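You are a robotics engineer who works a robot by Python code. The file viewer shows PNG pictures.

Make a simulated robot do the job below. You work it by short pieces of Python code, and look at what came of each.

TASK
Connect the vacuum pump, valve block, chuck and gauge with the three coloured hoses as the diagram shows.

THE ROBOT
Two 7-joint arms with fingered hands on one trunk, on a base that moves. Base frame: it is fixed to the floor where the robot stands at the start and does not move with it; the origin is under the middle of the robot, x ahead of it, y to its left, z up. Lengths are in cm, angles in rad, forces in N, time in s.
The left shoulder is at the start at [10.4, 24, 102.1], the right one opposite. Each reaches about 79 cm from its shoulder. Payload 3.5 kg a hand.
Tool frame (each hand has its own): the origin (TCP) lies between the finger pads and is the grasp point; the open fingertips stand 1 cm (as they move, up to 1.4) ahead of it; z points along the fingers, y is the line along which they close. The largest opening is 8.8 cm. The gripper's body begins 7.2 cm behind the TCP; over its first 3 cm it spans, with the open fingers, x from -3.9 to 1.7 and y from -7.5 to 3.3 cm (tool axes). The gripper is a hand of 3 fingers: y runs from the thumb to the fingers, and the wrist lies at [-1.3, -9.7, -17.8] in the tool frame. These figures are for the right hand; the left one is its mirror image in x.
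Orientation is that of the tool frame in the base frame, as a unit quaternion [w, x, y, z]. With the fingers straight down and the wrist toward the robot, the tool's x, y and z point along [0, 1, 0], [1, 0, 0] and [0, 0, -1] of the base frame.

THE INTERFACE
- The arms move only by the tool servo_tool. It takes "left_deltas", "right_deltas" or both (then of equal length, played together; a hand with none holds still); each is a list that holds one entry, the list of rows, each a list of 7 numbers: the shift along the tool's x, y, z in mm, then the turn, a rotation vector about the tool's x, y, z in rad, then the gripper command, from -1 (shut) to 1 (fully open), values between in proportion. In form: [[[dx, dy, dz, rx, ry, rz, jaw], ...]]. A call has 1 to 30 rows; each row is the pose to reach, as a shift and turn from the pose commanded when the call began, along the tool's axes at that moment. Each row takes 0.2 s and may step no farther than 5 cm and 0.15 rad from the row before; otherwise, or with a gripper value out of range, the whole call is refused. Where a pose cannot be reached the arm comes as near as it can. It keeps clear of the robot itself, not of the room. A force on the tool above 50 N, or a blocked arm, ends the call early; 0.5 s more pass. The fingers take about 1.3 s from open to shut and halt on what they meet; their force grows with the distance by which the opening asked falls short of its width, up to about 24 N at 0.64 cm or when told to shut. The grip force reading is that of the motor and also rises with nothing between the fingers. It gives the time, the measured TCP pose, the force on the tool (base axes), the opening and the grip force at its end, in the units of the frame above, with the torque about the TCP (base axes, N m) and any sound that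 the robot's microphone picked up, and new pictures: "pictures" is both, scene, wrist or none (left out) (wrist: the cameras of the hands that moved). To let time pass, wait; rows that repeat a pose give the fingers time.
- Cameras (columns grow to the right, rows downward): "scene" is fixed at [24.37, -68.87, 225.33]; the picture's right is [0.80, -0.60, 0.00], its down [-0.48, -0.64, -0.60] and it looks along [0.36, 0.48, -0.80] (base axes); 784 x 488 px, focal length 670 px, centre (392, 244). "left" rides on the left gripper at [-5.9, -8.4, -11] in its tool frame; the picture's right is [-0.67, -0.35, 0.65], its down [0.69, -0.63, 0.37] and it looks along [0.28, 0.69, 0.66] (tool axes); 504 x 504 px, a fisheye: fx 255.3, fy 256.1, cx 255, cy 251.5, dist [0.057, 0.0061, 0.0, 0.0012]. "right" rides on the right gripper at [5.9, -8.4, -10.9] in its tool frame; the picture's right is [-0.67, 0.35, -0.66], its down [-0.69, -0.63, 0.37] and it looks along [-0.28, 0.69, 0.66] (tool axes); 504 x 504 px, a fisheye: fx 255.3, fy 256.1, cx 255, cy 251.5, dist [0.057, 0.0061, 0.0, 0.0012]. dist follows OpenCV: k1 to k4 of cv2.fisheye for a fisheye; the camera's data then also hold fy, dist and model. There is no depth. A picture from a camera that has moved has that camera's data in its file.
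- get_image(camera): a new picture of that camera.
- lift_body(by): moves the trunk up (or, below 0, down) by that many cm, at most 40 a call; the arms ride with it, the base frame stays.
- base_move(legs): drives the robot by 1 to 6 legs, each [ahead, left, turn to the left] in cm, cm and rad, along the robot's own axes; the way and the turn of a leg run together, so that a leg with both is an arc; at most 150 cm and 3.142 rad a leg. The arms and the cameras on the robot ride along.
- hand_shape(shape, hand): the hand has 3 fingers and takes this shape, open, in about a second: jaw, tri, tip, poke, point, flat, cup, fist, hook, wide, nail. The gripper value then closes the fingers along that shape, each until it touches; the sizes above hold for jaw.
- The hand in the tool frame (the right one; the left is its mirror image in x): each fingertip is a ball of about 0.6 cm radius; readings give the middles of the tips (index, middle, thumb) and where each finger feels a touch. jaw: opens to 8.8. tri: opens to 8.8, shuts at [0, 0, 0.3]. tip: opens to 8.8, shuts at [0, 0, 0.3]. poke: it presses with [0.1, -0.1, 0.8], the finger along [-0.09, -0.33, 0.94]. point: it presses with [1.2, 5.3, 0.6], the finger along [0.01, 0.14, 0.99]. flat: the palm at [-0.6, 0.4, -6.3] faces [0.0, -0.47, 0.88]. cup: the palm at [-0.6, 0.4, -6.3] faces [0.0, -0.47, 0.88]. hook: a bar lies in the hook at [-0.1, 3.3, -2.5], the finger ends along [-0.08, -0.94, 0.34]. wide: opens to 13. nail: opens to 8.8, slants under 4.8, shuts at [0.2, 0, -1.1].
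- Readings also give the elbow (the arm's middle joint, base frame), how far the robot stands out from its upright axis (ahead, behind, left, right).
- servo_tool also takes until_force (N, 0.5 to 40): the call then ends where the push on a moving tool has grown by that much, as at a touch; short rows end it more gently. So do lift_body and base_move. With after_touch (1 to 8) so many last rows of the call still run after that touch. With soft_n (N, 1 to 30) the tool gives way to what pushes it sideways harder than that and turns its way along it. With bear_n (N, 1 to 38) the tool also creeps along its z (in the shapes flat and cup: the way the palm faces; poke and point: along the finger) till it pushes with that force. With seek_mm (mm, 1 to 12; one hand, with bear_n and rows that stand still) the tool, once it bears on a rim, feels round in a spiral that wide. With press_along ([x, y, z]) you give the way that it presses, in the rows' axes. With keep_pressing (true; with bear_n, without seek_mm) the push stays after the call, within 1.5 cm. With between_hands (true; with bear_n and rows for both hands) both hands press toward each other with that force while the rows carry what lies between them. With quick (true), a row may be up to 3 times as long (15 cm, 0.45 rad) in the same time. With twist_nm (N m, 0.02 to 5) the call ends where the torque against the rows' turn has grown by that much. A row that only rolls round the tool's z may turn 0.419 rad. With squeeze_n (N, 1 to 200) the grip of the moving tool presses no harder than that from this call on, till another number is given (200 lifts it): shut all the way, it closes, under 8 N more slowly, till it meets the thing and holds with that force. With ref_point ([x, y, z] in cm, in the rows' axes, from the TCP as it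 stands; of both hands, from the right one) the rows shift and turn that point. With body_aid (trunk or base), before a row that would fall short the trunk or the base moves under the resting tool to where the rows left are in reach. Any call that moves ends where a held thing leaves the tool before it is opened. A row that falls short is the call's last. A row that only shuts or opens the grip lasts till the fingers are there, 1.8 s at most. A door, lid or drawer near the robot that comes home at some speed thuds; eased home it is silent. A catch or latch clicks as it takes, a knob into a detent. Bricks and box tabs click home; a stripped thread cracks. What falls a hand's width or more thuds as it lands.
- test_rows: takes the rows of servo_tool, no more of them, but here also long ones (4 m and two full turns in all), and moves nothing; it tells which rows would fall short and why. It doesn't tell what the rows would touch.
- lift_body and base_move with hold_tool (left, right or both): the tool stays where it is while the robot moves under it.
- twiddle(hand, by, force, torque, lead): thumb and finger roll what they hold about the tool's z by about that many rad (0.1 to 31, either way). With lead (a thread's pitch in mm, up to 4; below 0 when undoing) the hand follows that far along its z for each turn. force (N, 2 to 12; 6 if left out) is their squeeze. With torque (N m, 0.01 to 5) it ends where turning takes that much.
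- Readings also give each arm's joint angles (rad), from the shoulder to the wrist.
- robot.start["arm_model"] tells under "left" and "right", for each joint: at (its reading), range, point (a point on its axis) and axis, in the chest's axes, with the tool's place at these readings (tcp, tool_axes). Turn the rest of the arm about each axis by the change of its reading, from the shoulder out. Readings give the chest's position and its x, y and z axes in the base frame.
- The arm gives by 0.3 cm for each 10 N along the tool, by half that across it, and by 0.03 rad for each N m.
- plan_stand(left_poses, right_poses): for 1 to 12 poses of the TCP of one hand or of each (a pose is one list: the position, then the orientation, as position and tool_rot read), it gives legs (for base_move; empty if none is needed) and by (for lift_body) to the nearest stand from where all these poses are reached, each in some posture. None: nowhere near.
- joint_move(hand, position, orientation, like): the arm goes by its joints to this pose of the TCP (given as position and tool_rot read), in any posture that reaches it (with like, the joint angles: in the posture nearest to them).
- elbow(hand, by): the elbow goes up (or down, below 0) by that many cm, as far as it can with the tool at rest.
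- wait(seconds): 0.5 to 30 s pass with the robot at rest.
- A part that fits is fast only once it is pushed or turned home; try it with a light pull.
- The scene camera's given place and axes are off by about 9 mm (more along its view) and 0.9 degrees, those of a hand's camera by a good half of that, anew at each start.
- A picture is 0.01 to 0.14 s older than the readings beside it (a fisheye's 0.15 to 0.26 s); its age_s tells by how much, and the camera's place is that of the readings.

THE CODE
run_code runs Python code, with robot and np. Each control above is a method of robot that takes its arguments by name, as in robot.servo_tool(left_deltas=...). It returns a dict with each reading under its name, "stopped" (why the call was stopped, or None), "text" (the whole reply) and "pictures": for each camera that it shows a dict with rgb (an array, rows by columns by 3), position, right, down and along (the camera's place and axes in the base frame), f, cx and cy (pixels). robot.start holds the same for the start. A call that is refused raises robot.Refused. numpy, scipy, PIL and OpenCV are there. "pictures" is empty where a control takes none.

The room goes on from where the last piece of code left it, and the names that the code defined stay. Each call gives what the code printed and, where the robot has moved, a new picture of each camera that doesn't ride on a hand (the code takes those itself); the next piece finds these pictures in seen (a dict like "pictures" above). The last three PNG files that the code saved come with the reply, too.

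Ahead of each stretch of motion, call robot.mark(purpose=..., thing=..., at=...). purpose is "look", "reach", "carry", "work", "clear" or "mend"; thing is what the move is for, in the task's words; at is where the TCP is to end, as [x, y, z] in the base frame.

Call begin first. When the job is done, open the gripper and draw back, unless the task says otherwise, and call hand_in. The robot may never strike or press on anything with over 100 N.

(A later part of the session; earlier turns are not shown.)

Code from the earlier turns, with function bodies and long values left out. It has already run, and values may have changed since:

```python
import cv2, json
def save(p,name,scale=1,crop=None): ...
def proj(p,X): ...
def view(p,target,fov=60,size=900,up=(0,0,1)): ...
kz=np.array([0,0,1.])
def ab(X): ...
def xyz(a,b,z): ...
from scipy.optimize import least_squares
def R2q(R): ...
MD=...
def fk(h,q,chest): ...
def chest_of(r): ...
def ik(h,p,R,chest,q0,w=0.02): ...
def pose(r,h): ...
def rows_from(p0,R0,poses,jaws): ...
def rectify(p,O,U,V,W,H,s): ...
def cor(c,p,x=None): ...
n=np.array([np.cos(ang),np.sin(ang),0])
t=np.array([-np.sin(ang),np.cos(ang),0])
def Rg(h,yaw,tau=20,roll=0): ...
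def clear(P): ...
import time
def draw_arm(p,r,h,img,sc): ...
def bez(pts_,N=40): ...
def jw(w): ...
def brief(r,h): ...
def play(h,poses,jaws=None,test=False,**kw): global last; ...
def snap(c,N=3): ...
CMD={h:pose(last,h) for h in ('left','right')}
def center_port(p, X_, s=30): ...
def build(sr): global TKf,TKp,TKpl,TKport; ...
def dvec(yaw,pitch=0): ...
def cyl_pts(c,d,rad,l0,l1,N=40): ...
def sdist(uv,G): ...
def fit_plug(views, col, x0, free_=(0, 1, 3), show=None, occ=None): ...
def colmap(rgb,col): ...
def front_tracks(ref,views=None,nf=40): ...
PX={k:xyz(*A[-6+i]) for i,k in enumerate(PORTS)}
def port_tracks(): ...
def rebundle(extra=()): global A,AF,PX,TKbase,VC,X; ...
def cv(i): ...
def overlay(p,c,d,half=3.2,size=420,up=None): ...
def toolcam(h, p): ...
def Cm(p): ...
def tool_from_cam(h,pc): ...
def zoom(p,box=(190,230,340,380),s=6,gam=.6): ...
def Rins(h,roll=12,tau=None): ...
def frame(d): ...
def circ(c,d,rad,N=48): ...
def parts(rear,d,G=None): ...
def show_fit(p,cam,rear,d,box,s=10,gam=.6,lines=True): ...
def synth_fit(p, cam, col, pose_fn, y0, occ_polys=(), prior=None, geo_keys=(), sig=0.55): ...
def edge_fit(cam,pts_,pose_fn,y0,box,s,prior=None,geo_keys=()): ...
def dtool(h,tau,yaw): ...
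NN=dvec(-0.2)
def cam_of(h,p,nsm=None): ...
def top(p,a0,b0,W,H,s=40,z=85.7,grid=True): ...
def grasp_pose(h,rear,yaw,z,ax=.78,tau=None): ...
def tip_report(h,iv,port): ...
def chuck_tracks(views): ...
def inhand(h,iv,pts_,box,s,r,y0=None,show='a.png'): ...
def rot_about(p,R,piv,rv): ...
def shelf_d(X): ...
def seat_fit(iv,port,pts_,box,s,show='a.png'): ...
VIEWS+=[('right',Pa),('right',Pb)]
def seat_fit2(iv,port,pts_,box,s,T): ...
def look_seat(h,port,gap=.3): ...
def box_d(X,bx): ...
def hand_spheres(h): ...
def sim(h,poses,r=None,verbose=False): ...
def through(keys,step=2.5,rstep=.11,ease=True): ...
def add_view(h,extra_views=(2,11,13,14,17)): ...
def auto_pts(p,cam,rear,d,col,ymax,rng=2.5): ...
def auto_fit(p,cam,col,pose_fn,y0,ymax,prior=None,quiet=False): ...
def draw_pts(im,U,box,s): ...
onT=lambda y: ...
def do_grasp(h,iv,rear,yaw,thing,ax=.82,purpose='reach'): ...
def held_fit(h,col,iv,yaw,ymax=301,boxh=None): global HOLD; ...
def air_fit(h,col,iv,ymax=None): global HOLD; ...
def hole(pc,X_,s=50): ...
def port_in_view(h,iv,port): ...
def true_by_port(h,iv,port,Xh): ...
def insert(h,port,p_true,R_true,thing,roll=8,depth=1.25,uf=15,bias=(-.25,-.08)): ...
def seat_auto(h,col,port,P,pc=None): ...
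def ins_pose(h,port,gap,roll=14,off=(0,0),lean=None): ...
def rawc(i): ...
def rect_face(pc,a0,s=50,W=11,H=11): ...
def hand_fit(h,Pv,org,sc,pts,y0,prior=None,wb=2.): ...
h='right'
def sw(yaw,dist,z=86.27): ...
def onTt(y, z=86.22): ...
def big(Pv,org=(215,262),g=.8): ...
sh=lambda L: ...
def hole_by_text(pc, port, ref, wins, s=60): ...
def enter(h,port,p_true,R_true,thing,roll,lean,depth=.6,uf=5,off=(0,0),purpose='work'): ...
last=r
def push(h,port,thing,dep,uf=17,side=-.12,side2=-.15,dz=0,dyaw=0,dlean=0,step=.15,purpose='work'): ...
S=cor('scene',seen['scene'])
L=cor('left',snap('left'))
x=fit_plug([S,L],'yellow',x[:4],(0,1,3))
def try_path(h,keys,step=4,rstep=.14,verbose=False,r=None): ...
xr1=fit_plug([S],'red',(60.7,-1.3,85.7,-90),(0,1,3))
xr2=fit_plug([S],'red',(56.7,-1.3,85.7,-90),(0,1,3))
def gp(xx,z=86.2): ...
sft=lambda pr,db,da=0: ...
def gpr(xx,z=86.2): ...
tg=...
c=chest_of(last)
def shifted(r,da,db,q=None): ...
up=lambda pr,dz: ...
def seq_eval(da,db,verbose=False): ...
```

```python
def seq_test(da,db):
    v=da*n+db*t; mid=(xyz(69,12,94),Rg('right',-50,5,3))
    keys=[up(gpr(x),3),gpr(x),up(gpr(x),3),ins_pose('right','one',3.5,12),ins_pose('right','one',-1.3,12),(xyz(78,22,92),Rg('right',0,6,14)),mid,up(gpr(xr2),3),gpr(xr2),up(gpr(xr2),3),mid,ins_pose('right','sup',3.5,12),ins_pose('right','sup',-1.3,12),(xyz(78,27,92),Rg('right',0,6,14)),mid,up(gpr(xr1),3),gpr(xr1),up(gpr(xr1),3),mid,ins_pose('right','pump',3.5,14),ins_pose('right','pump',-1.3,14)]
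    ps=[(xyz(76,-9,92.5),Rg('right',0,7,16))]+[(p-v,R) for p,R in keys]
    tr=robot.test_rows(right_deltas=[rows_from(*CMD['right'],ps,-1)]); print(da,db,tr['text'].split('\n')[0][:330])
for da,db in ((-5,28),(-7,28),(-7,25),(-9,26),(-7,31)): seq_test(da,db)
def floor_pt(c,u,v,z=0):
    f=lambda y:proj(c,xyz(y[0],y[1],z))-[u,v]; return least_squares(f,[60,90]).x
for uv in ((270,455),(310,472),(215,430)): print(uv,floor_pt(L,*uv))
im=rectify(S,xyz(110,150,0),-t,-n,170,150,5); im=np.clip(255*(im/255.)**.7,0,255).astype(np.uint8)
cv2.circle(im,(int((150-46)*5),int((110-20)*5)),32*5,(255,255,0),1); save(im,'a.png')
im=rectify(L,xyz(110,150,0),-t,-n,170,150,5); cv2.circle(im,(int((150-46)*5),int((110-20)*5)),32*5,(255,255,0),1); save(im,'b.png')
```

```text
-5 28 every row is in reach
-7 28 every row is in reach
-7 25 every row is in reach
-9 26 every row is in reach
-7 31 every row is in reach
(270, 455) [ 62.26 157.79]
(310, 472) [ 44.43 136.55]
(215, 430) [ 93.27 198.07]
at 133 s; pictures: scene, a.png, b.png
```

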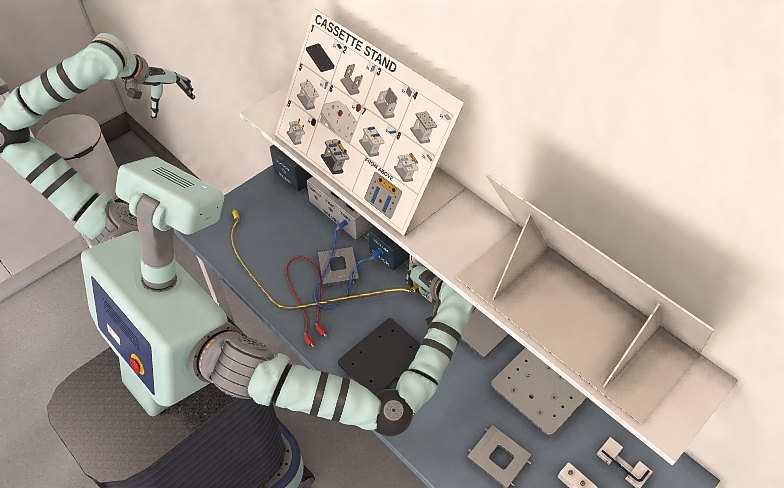

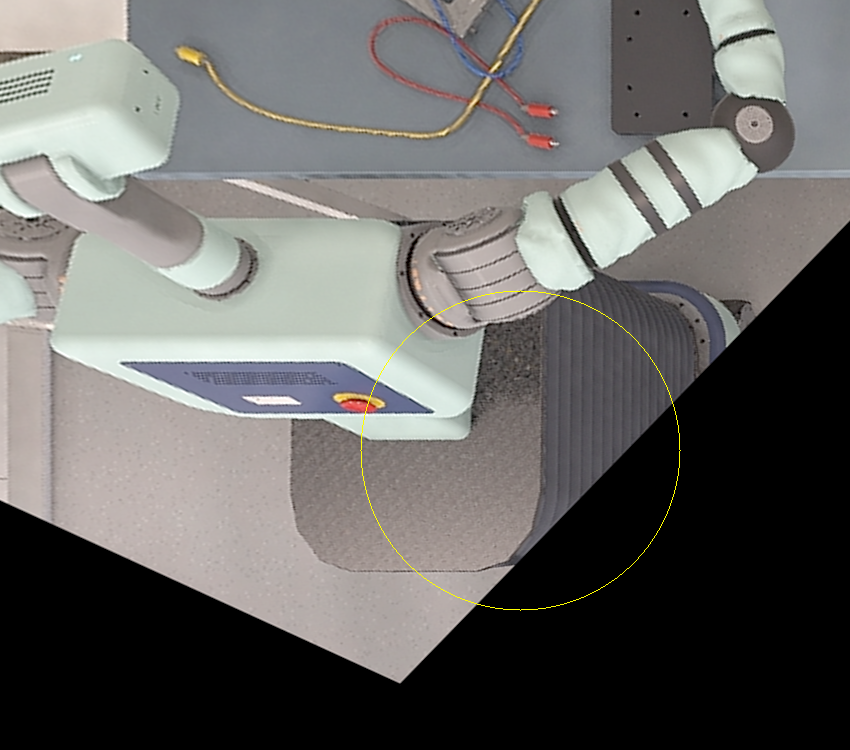

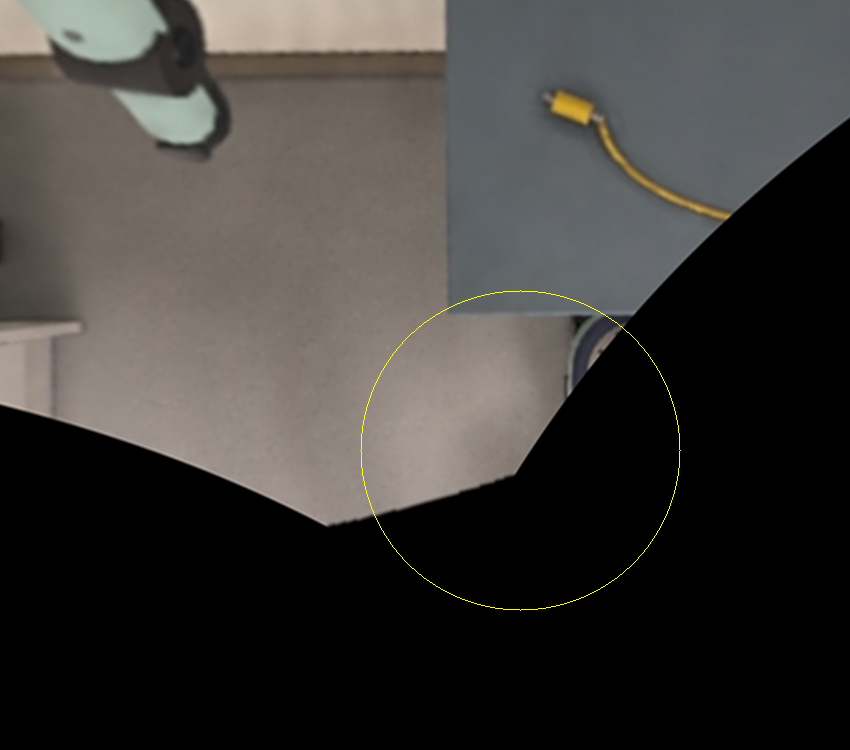

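```python
p0,R0=CMD[h]
rel=[(p0-.3*NN,R0),(p0-.35*NN,R0),(p0-.7*NN-.3*R0[:,2],R0)]
keys=[rel[-1],(xyz(80.4,-10,91.7),Rg(h,-2,8,20)),(xyz(75.0,-8,92.5),Rg(h,3,6,19))]
ps=rel+through(keys,step=2.2,rstep=.1); jaws=[-1,jw(2.8)]+[jw(2.8)]*(len(ps)-2)
sim(h,ps)
robot.mark(purpose='clear',thing='yellow hose',at=ps[-1][0].round(1).tolist())
r=play(h,ps,jaws)
P=snap(h); save(P['rgb'],'a.png')
save(view(cor(h,P),PX['gauge']-1.5*NN,40,600,up=kz)['rgb'],'b.png')
```

```text
sim: rows 9 shelf 2.7 box (np.float64(0.24), 'gauge', 9, 0) other arm 57.2 ik 0.00 elbow zmin 98 jmargin 0.13 end E [ 49. -34. 101.] W [ 75. -23. 106.] q [ 0.77  1.39 -0.31  1.8   2.74 -1.48 -0.76]
right t 136.3 stopped None | tcp [75.11 -7.84 92.36] F [-0.15 -0.38  0.5 ] T [0. 0. 0.] open 2.92 grip 0.1 | q [ 0.76  1.38 -0.3   1.8   2.73 -1.48 -0.76] E [ 49. -34. 101.] chest z 105.52
    right joints allow a turn about the tool's z of: [1.047, -0.349]
    tips [[0.47, 2.05, 0.3], [-0.96, 1.98, 0.31], [-0.02, -2.13, 0.14]]
at 136 s; pictures: scene, a.png, b.png
```

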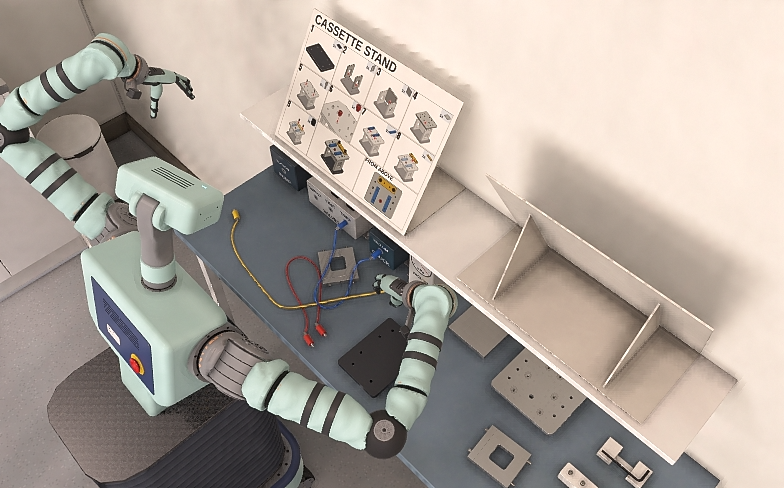

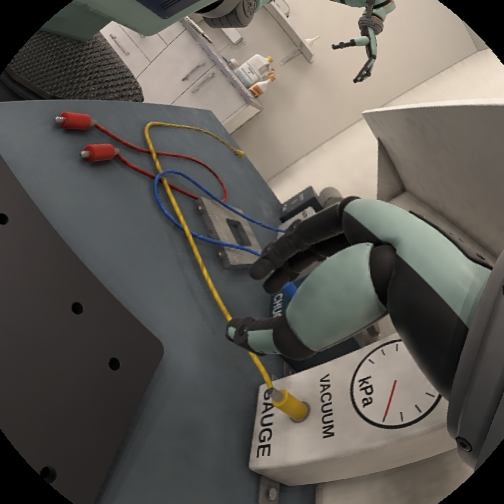

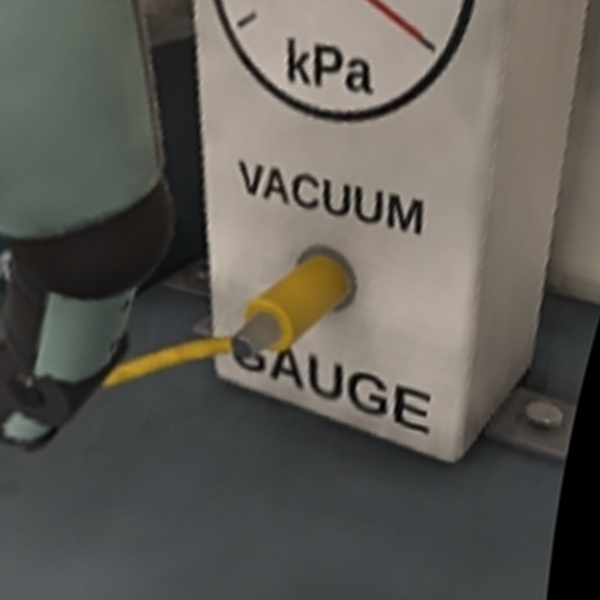

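```python
robot.mark(purpose='reach',thing='yellow hose',at=gpr(x)[0].round(1).tolist())
r=robot.base_move(legs=[[-7,27,0]]); last=r; brief(r,h); print(r['robot x, y, heading'],ab(np.r_[r['robot x, y, heading'][:2],0]))
CMD[h]=pose(r,h); CMD['left']=pose(r,'left')
g,Rk=gpr(x,87.45)
ps=through([CMD[h],(xyz(67,33,91.5),Rg(h,45,5,7)),(g+1.5*kz-.8*t,Rg(h,x[3]-2,5,0.5)),(g,Rk)],step=2.6,rstep=.12)
rr=sim(h,ps); play(h,ps,jw(2.8),test=True)
```

```text
right t 138.7 stopped None | tcp [67.7  18.83 92.4 ] F [-0.12  0.62  0.7 ] T [ 0.01 -0.01 -0.01] open 2.92 grip 0.0 | q [ 0.76  1.38 -0.3   1.8   2.73 -1.48 -0.76] E [ 42.  -7. 101.] chest z 105.61
    tips [[0.47, 2.05, 0.3], [-0.96, 1.98, 0.31], [-0.02, -2.13, 0.14]]
[14.07, 46.24, 0.135] [20.07 43.97  0.  ]
sim: rows 12 shelf 0.9 box (np.float64(4.74), 'motor', 4, 11) other arm 36.4 ik 0.00 elbow zmin 99 jmargin 0.08 end E [60. 14. 99.] W [ 76.  37. 105.] q [ 1.49  0.6  -0.91  1.45  2.73 -2.19 -0.8 ]
12 every row is in reach
right fingertips at the last pose, as now bent (base frame): [[59.0, 49.7, 87.0], [59.4, 51.1, 87.2], [63.1, 49.2, 87.2]]
at 139 s; pictures: scene
```

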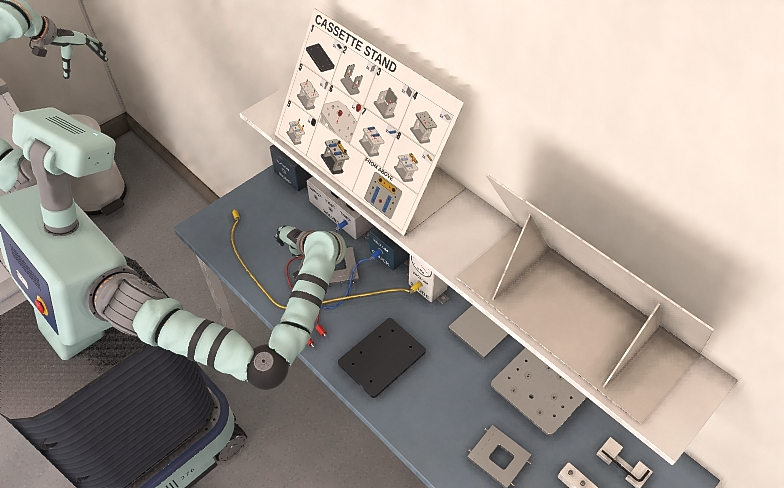

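```python
iv,P0=add_view(h); iv_base=iv
ps=through([CMD[h],(xyz(67,33,90.0),Rg(h,45,5,7)),(g+1.0*kz-.8*t,Rg(h,x[3]-2,5,0.5)),(g,Rk)],step=2.6,rstep=.12)
rr=sim(h,ps)
r=play(h,ps,jw(2.8))
iv,P=add_view(h)
rear=xyz(*x[:3])-1.3*dvec(x[3]); xx=fit_plug([cv(iv)],'yellow',x[:4],(0,1,3)); print(xx); r0=ab(xyz(*xx[:3])-1.3*dvec(xx[3]))
y,U=auto_fit(P,cv(iv),'yellow',onT,[r0[0],r0[1],xx[3]],315)
rear,d=onT(y); bx=(195,245,295,345); save(draw_pts(show_fit(P,cv(iv),rear,d,bx,8),U,bx,8),'b.png'); save(np.hstack([P0['rgb'],P['rgb']]),'a.png')
```

```text
view 48 tracks 12 true tcp [67.9  18.72 92.34] true-cmd [ 0.2  -0.11 -0.06] rot [ 0.   -0.06 -0.19]
sim: rows 12 shelf 2.4 box (np.float64(4.74), 'motor', 4, 11) other arm 36.4 ik 0.00 elbow zmin 99 jmargin 0.11 end E [ 60.  14. 100.] W [ 76.  37. 105.] q [ 1.49  0.6  -0.92  1.45  2.73 -2.18 -0.81]
right t 141.6 stopped None | tcp [67.08 41.31 87.43] F [ 0.49  0.64 -0.6 ] T [ 0.    0.03 -0.03] open 2.92 grip 0.2 | q [ 1.49  0.6  -0.92  1.46  2.73 -2.17 -0.81] E [ 60.  14. 100.] chest z 105.7
    right joints allow a turn about the tool's z of: [3.142, -0.175]
    tips [[0.47, 2.05, 0.3], [-0.96, 1.98, 0.31], [-0.02, -2.13, 0.14]]
view 49 tracks 0 true tcp [67.05 41.21 87.42] true-cmd [ 0.04 -0.07 -0.03] rot [ 0.21 -0.01 -0.01]
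[67.04 41.78 85.7  76.89  0.    0.7   2.6 ]
auto n {'sl': 48, 'barb': 13} rms 0.25 y [66.71 40.71 68.24]
at 142 s; pictures: scene, b.png, a.png
```

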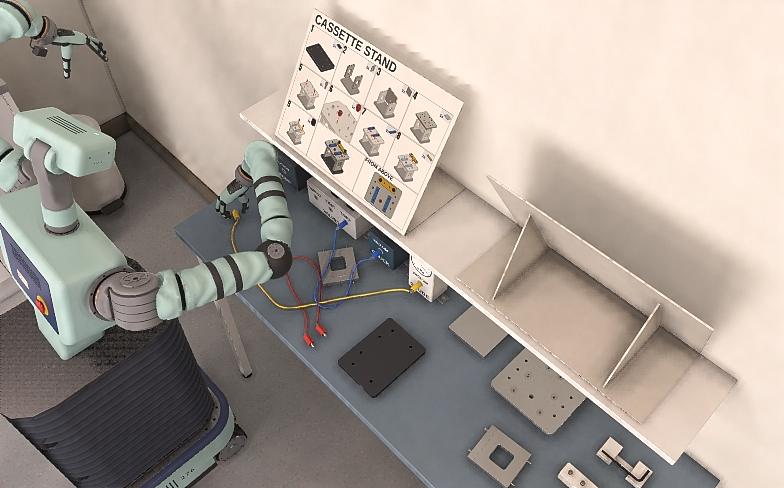

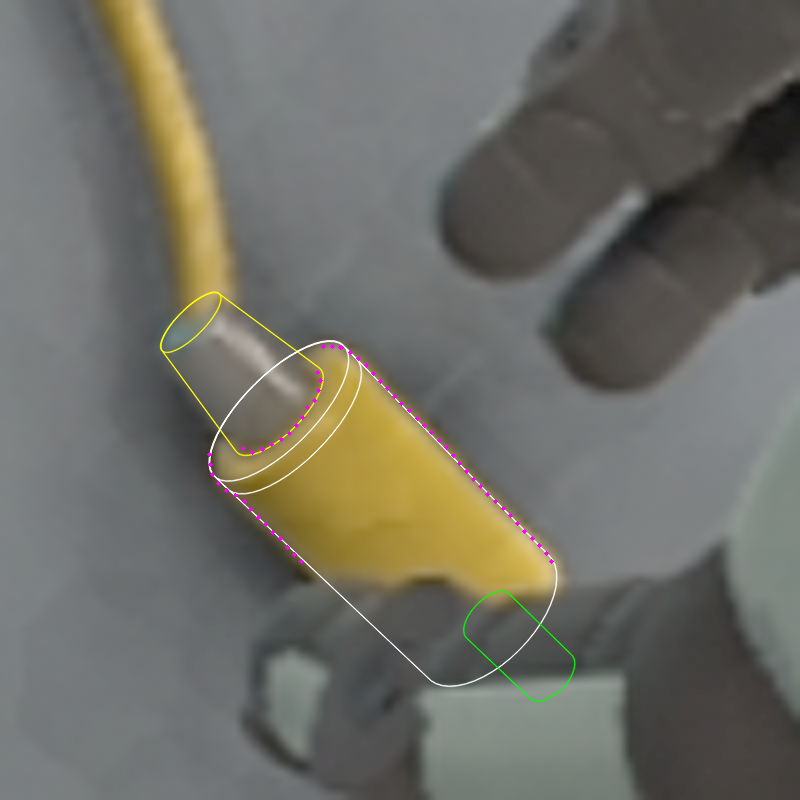

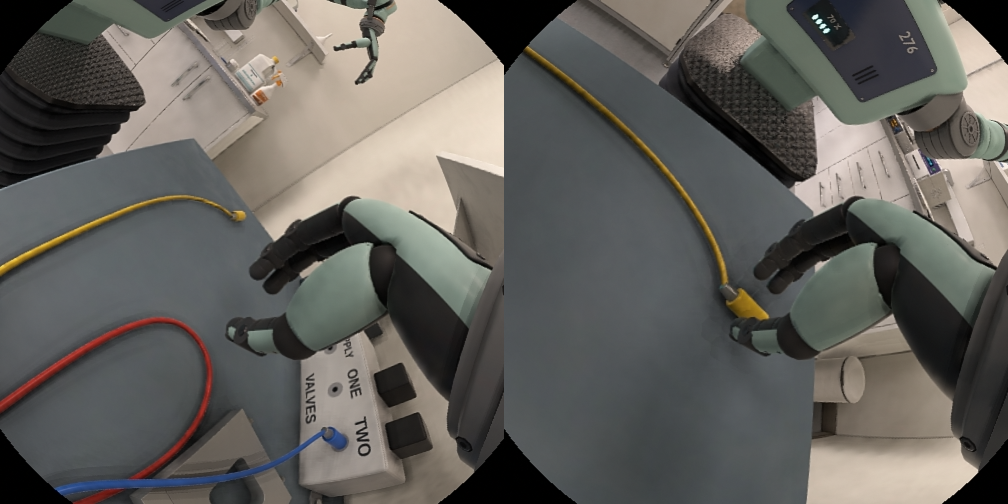

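```python
r=do_grasp(h,iv,rear,y[2],'yellow hose',ax=.76)
iv,P=add_view(h); im=held_fit(h,'yellow',iv,y[2]); save(im,'b.png'); save(big(P),'a.png')
```

```text
right t 142.5 stopped None | tcp [67.13 41.33 86.16] F [-0.18 -0.58 -0.1 ] T [ 0.02 -0.02 -0.03] open 2.92 grip 0.1 | q [ 1.47  0.59 -0.92  1.45  2.7  -2.16 -0.83] E [60. 14. 99.] chest z 105.7
    right joints allow a turn about the tool's z of: [3.142, -0.349]
    tips [[0.47, 2.05, 0.3], [-0.96, 1.98, 0.31], [-0.02, -2.13, 0.14]]
right t 144.2 stopped None | tcp [66.95 41.31 86.07] F [-2.63  1.46  6.7 ] T [ 0.01  0.12 -0.02] open 1.14 grip 0.2 | q [ 1.47  0.59 -0.92  1.45  2.7  -2.17 -0.83] E [60. 14. 99.] chest z 105.71
    right_touch: [[0.77, 1.29, 1.03], [-0.86, 0.34, 0.46], [0.0, -0.85, 0.46]]
    right joints allow a turn about the tool's z of: [3.142, -0.349]
    tips [[0.41, 1.21, 0.43], [-0.87, 0.92, 0.35], [0.1, -1.49, 0.33]]
view 50 tracks 0 true tcp [66.98 41.44 86.08] true-cmd [0.03 0.01 0.05] rot [ 0.14  0.28 -0.12]
auto n {'sl': 27, 'barb': 14} rms 0.40 y [66.71 40.67 68.22]
in tool rear [ 0.85 -0.04  0.31] d [-1.    0.    0.09] | touch mid y -0.02 yaw -0.58
at 144 s; pictures: scene, b.png, a.png
```

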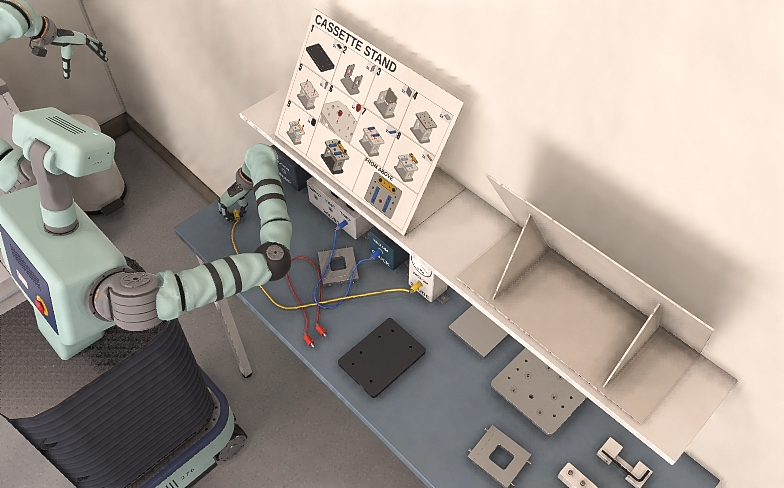

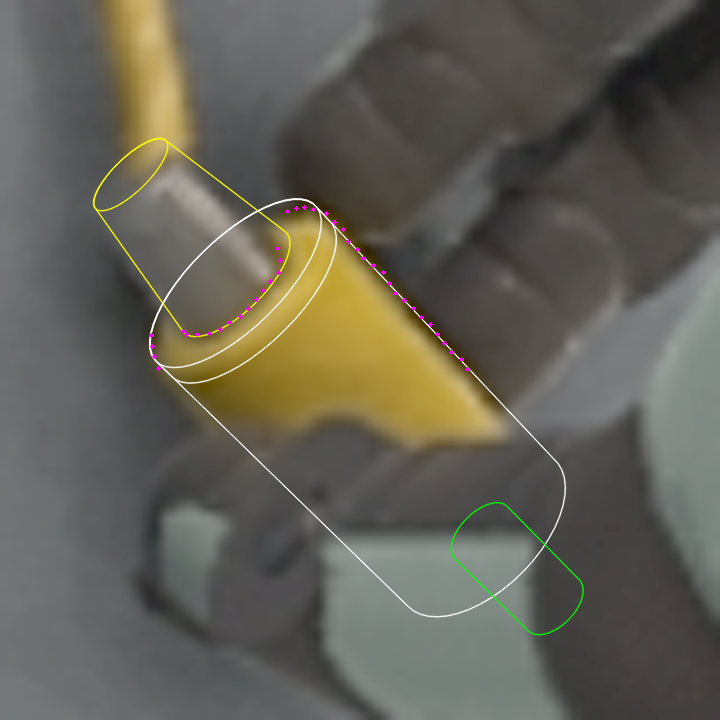

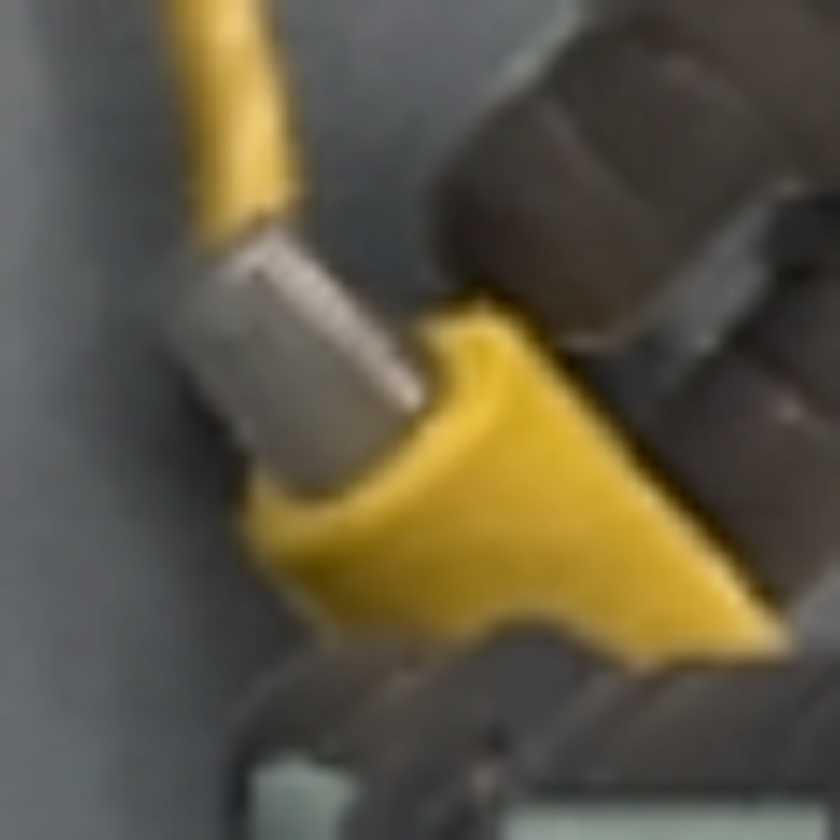

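```python
g2=CMD[h][0]+.15*kz
r=play(h,[(g2,CMD[h][1])]*3,-1,squeeze_n=14)
iv,P=add_view(h); im=held_fit(h,'yellow',iv,y[2]); save(im,'b.png'); save(big(P),'a.png')
```

```text
right t 145.9 stopped None | tcp [67.16 41.25 86.12] F [-0.13 -0.99 -0.7 ] T [ 0.01 -0.    0.01] open 0.72 grip 13.8 | q [ 1.47  0.59 -0.92  1.45  2.7  -2.17 -0.83] E [60. 14. 99.] chest z 105.6
    right_touch: [[0.22, 0.47, 0.33], [-0.89, 0.28, 0.51], [0.02, -0.88, 0.34]]
    right joints allow a turn about the tool's z of: [3.142, -0.349]
    tips [[0.28, 0.72, 0.33], [-0.93, 0.65, 0.26], [0.0, -1.34, 0.24]]
view 51 tracks 0 true tcp [67.17 41.36 86.14] true-cmd [ 0.23 -0.08 -0.04] rot [ 0.18  0.04 -0.17]
auto n {'sl': 22, 'barb': 16} rms 0.45 y [67.04 40.66 68.29]
in tool rear [ 0.73 -0.13  0.37] d [-1.    0.    0.09] | touch mid y -0.25 yaw -0.17
at 146 s; pictures: scene, b.png, a.png
```

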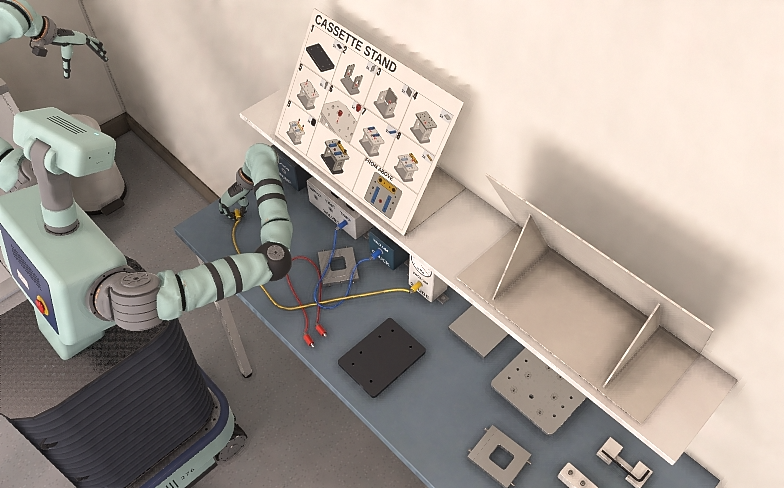

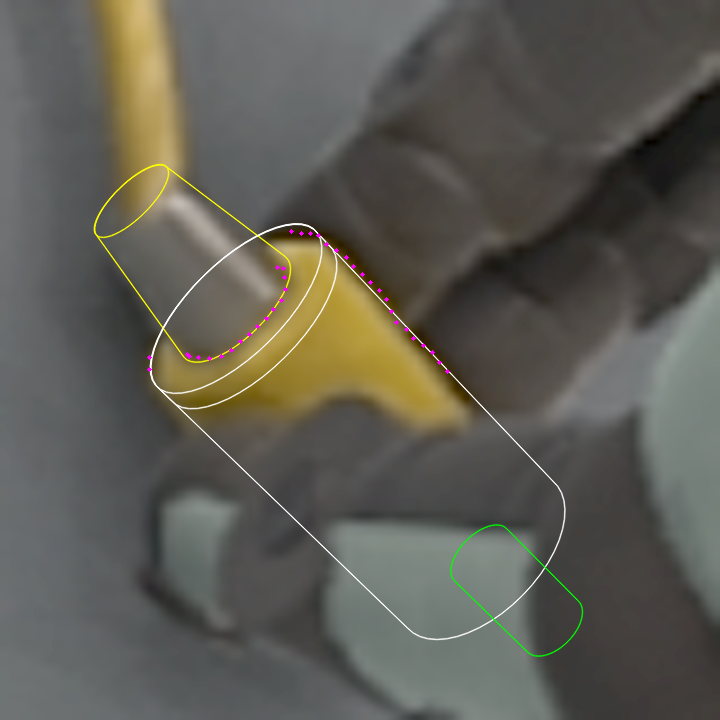

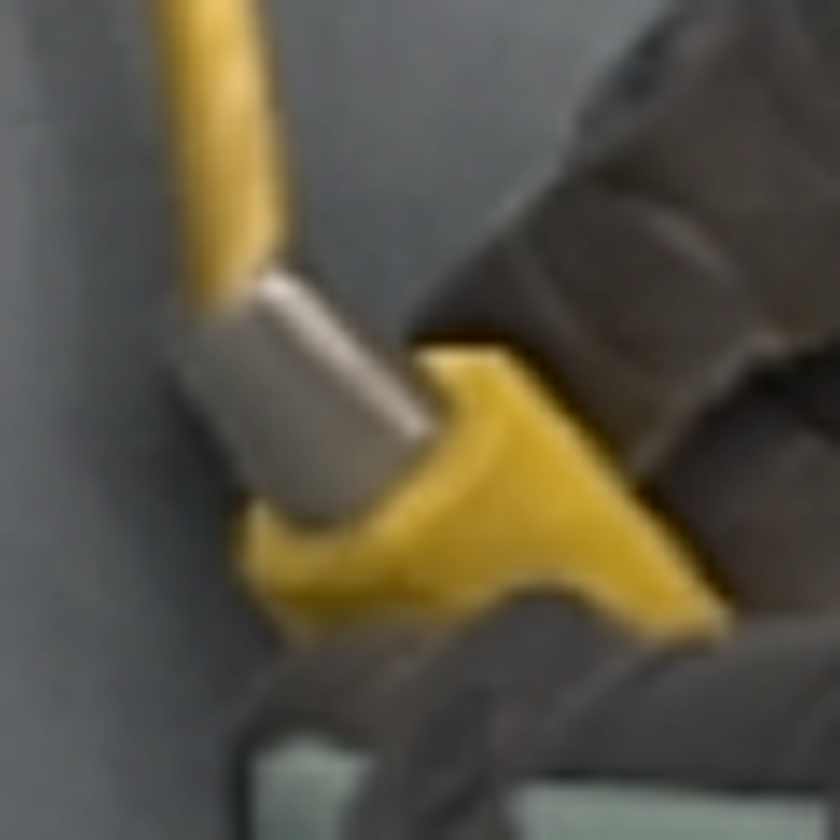

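```python
HOLD=dict(rear=np.array([.68,-.22,.35]),d=dtool(h,6,-1.5))
pe,Re=ins_pose(h,'one',3.9,14,lean=1)
p0,R0=CMD[h]
ps=[(p0+.7*kz,R0)]+through([(p0+.7*kz,R0),(p0+2.2*kz-1*t+.3*n,Rg(h,64,5,1)),(xyz(71.5,30,89.8),Rg(h,30,5,9)),(pe,Re)],step=2.2,rstep=.1)
sim(h,ps); tr=play(h,ps,-1,test=True)
if 'every row' in tr['text']:
    robot.mark(purpose='carry',thing='yellow hose',at=pe.round(1).tolist())
    r=play(h,ps,-1); time.sleep(.3) if 'time' in globals() else None
    iv,P=add_view(h)
    Xh,im2=port_in_view(h,iv,'one'); save(im2,'c.png'); save(np.hstack([big(VIEWS[iv-1][1]),big(P)]),'a.png'); save(P['rgb'],'b.png')
```

```text
sim: rows 15 shelf 2.6 box (np.float64(4.61), 'motor', 4, 0) other arm 36.3 ik 0.00 elbow zmin 98 jmargin 0.13 end E [52. -1. 98.] W [ 78.   9. 105.] q [ 1.13  1.07 -0.55  1.45  2.48 -1.57 -0.69]
15 every row is in reach
right fingertips at the last pose, as now bent (base frame): [[74.2, 33.9, 89.7], [75.4, 34.1, 89.8], [74.8, 31.9, 89.3]]
right t 149.9 stopped None | tcp [78.38 22.92 89.78] F [0.51 0.03 0.5 ] T [-0.02 -0.04  0.  ] open 0.7 grip 13.9 | q [ 1.14  1.07 -0.55  1.44  2.48 -1.57 -0.69] E [52. -1. 99.] chest z 105.63
    right_touch: [[0.28, 0.4, 0.31], [-0.93, 0.4, 0.45], [-0.1, -0.99, 0.32]]
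    right joints allow a turn about the tool's z of: [2.618, -0.698]
    tips [[0.28, 0.72, 0.33], [-0.94, 0.67, 0.26], [-0.11, -1.34, 0.24]]
view 52 tracks 5 true tcp [78.47 22.97 89.82] true-cmd [ 0.27 -0.24 -0.14] rot [-0.18 -0.06  0.06]
hole seen [84.88 23.08 89.54] map [84.88 23.06 89.55]
at 150 s; pictures: scene, c.png, a.png, b.png
```

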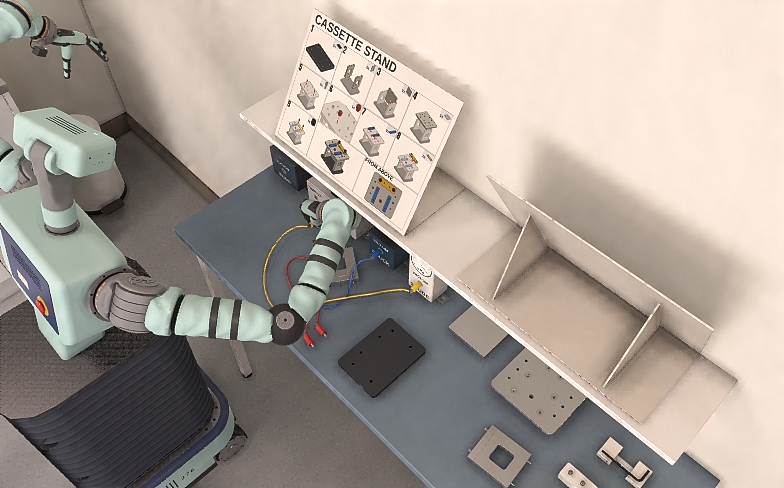

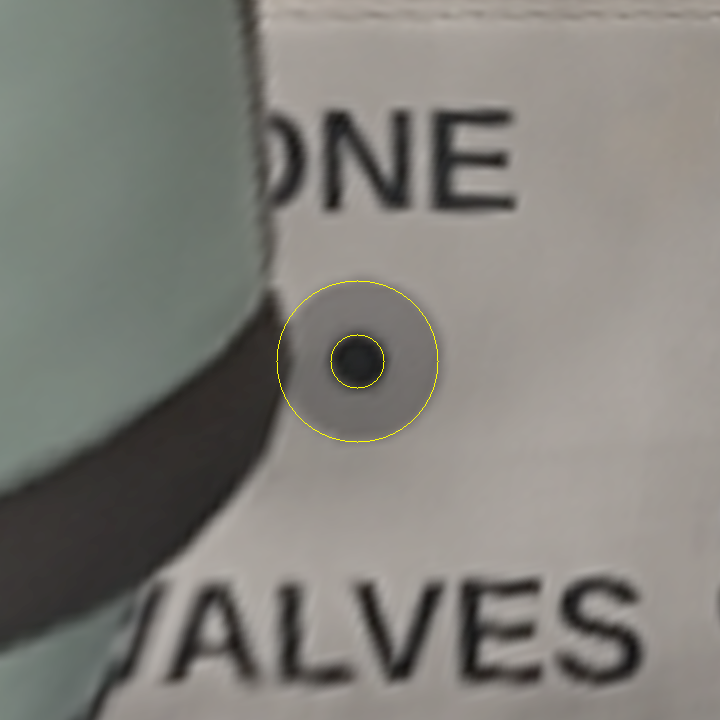

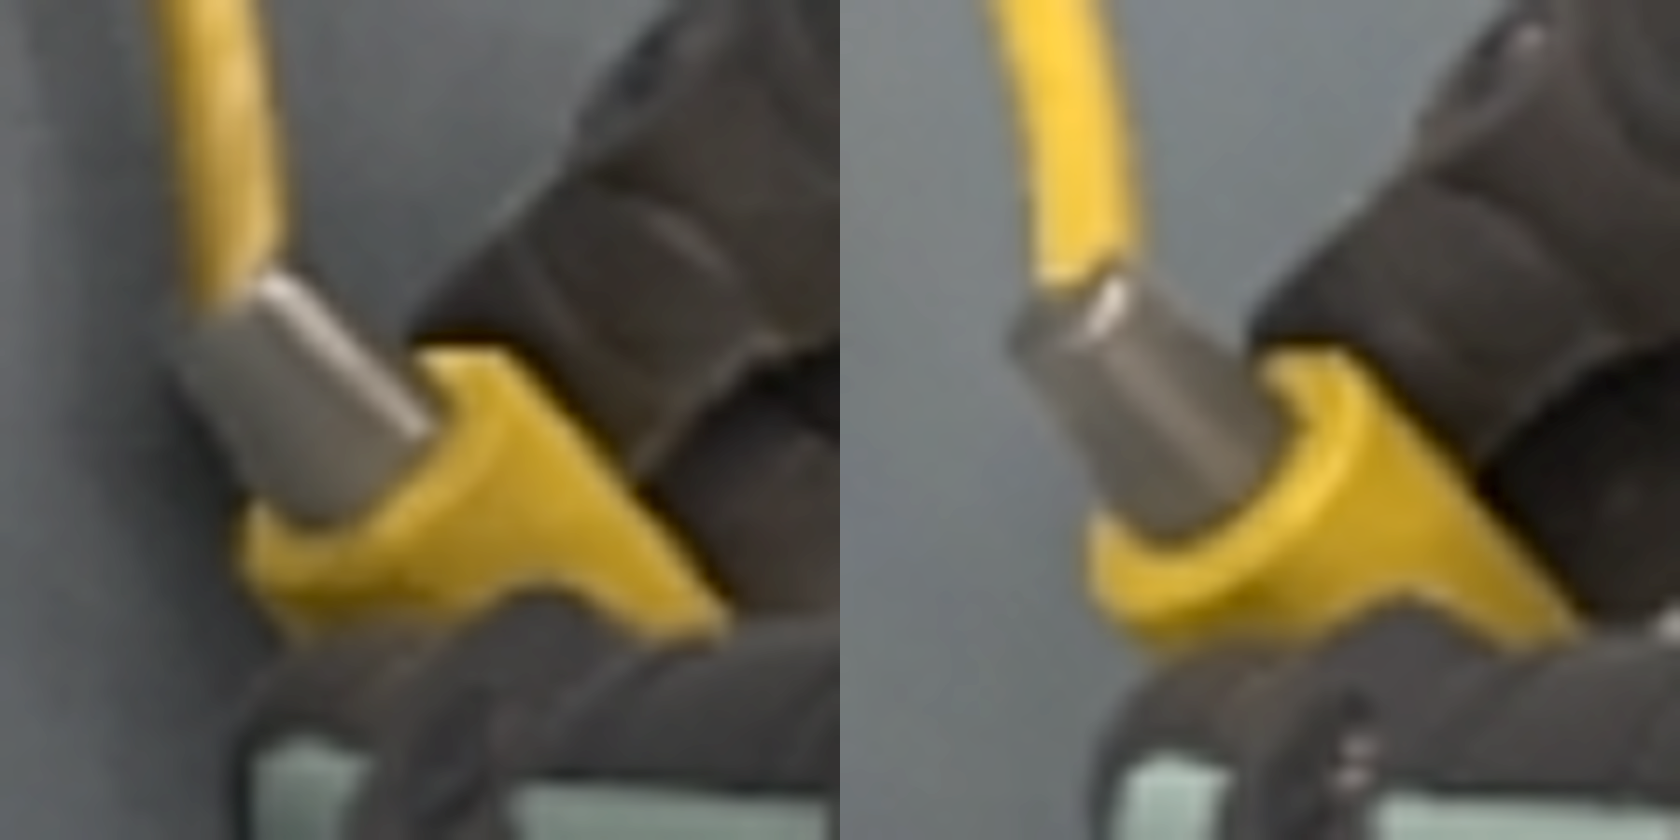

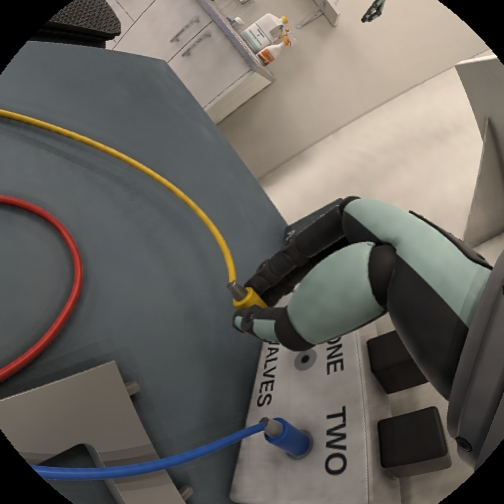

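```python
p52=dict(bend=[(225,305)],ring=sh([(1090,545),(1097,590),(1135,617),(1180,610),(1250,562),(1320,492),(1360,425),(1362,385),(1340,352),(1295,346),(1255,360)]),side=sh([(1385,405),(1480,510),(1580,628),(1115,620),(1150,655)]),base=sh([(1110,510),(1145,542),(1190,545),(1245,505),(1292,450),(1305,415),(1285,385)]))
p51=dict(bend=[(213,305)],ring=[(245,545),(250,580),(285,602),(335,592),(400,548),(470,478),(510,415),(512,375),(495,350),(450,346),(415,355)],side=[(530,385),(630,495),(730,622),(265,605),(300,645)],base=[(262,495),(300,527),(345,527),(400,485),(445,432),(452,405),(432,378)])
pr=lambda y:[(y[1]+abs(y[0])*np.radians(y[4])+.28)/.05]
r51,d51,i51=hand_fit(h,VIEWS[51][1],(215,262),14,p51,[.7,-.25,.3,5,0],prior=pr)
r52,d52,i52=hand_fit(h,VIEWS[52][1],(215,262),14,p52,[.7,-.25,.3,5,0],prior=pr)
save(np.hstack([i51,i52]),'a.png')
P2=snap(h); pc2=cor(h,P2); print(ab(tool_from_cam(h,pc2)[0]),ab(hole(pc2,PX['one'])),'raw52',ab(tool_from_cam(h,rawc(52))[0]),ab(hole(rawc(52),PX['one'])))
save(big(P2),'b.png')
```

```text
y [ 0.69 -0.21  0.33  6.84 -0.28  0.06] sd [0.03 0.04 0.06 1.05 0.92 0.11] rms 0.657423511611366 tip [-2.68 -0.23  0.74]
y [ 0.69 -0.27  0.25  9.37  0.7   0.08] sd [0.03 0.04 0.06 1.1  0.97 0.11] rms 0.4942150150844727 tip [-2.66 -0.22  0.81]
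[78.43 23.09 89.81] [84.88 23.25 89.49] raw52 [78.43 23.09 89.81] [84.88 23.24 89.49]
at 150 s; pictures: a.png, b.png
```

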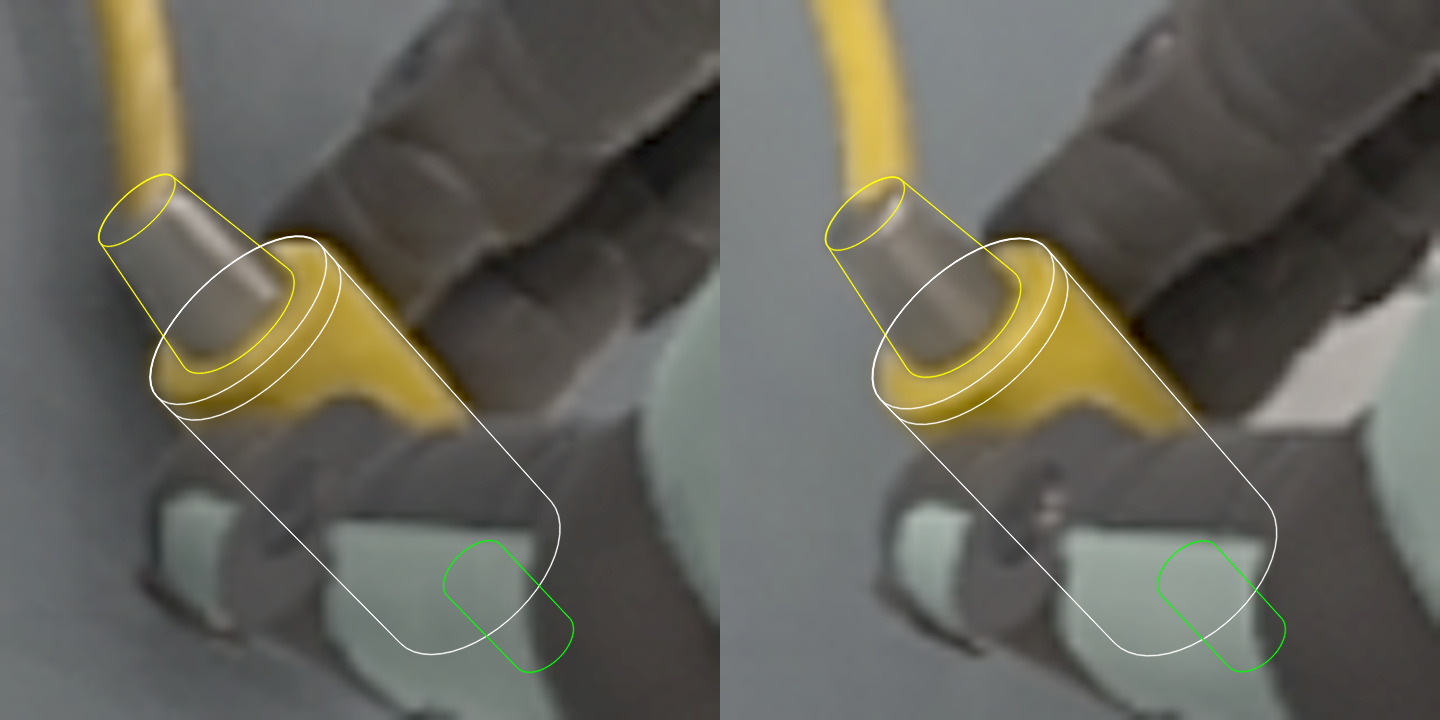

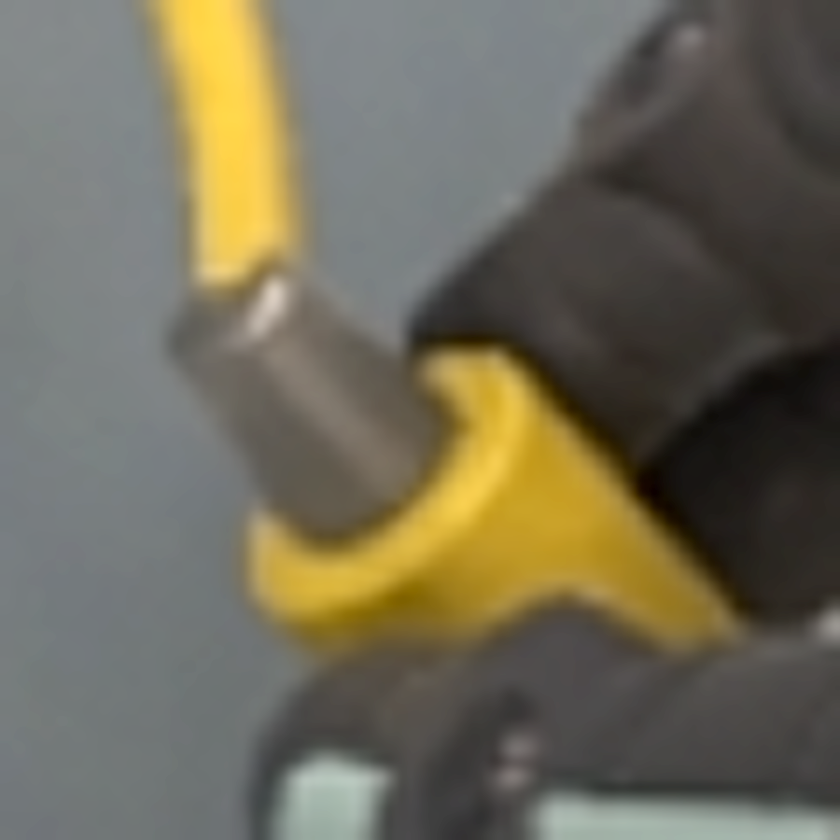

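```python
def face_scale(pc,port,ref,wins,s=60,quiet=False):
    Xr=hole(cv(ref),PX[port]); A_=[];b_=[]
    for w in wins:
        g=lambda c,X_,m:cv2.cvtColor(rectify(c,X_+(w[0]+m)*t+(w[2]+m)*kz,-t,-kz,w[0]-w[1]+2*m,w[2]-w[3]+2*m,s),cv2.COLOR_RGB2GRAY).astype(np.float32)
        T_=g(cv(ref),Xr,0); I_=g(pc,PX[port],.5); cc=cv2.matchTemplate(I_,T_,cv2.TM_CCOEFF_NORMED); j,i=np.unravel_index(cc.argmax(),cc.shape)
        if cc.max()<.85: print('  skip',w,cc.max()); continue
        cb,cz=(w[0]+w[1])/2,(w[2]+w[3])/2; A_+=[[1,0,cb],[0,1,cz]]; b_+=[-(i/s-.5),-(j/s-.5)]
    so,res,_,_=np.linalg.lstsq(np.array(A_),np.array(b_),rcond=None); Xs=PX[port]+so[0]*t+so[1]*kz
    Xg=pc['position']+(Xs-pc['position'])/(1+so[2]); print('ref',ref,'n',len(b_)//2,'seen',ab(Xs),'scale %.4f'%so[2],'res',np.sqrt(res),'->',ab(Xg)); return Xg
W1=[(.3,-2,3.0,1.4),(2.2,0,-2.2,-3.9),(-1,-3.4,-2.2,-3.9),(.7,-1.1,1.1,-1.1),(-4,-6,3.0,1.4),(-6,-8.2,3.0,1.4)]
for ref in (14,17,48,35,19): 
    try: face_scale(rawc(52),'one',ref,W1)
    except Exception as e: print(ref,e)
pc=rawc(52); im=rectify(pc,PX['one']+4*t+5*kz,-t,-kz,15,11,60); save(im,'a.png')
```

```text
ref 14 n 6 seen [84.88 23.33 89.68] scale -0.0009 res [0.75] -> [84.89 23.34 89.68]
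  skip (-6, -8.2, 3.0, 1.4) 0.11816732
ref 17 n 5 seen [84.88 23.23 89.51] scale 0.0008 res [0.05] -> [84.87 23.22 89.51]
ref 48 n 6 seen [84.88 23.24 89.5 ] scale 0.0019 res [0.04] -> [84.85 23.22 89.51]
  skip (0.3, -2, 3.0, 1.4) 0.3859014
  skip (2.2, 0, -2.2, -3.9) 0.39718655
  skip (-1, -3.4, -2.2, -3.9) 0.22302827
  skip (0.7, -1.1, 1.1, -1.1) 0.7534465
  skip (-4, -6, 3.0, 1.4) 0.20986176
  skip (-6, -8.2, 3.0, 1.4) 0.2488437
35 1-dimensional array given. Array must be two-dimensional
  skip (0.3, -2, 3.0, 1.4) 0.3446217
  skip (2.2, 0, -2.2, -3.9) 0.118544504
  skip (-1, -3.4, -2.2, -3.9) 0.3095353
  skip (0.7, -1.1, 1.1, -1.1) 0.6303362
  skip (-4, -6, 3.0, 1.4) 0.38910866
  skip (-6, -8.2, 3.0, 1.4) 0.3230785
19 1-dimensional array given. Array must be two-dimensional
at 150 s; pictures: a.png
```

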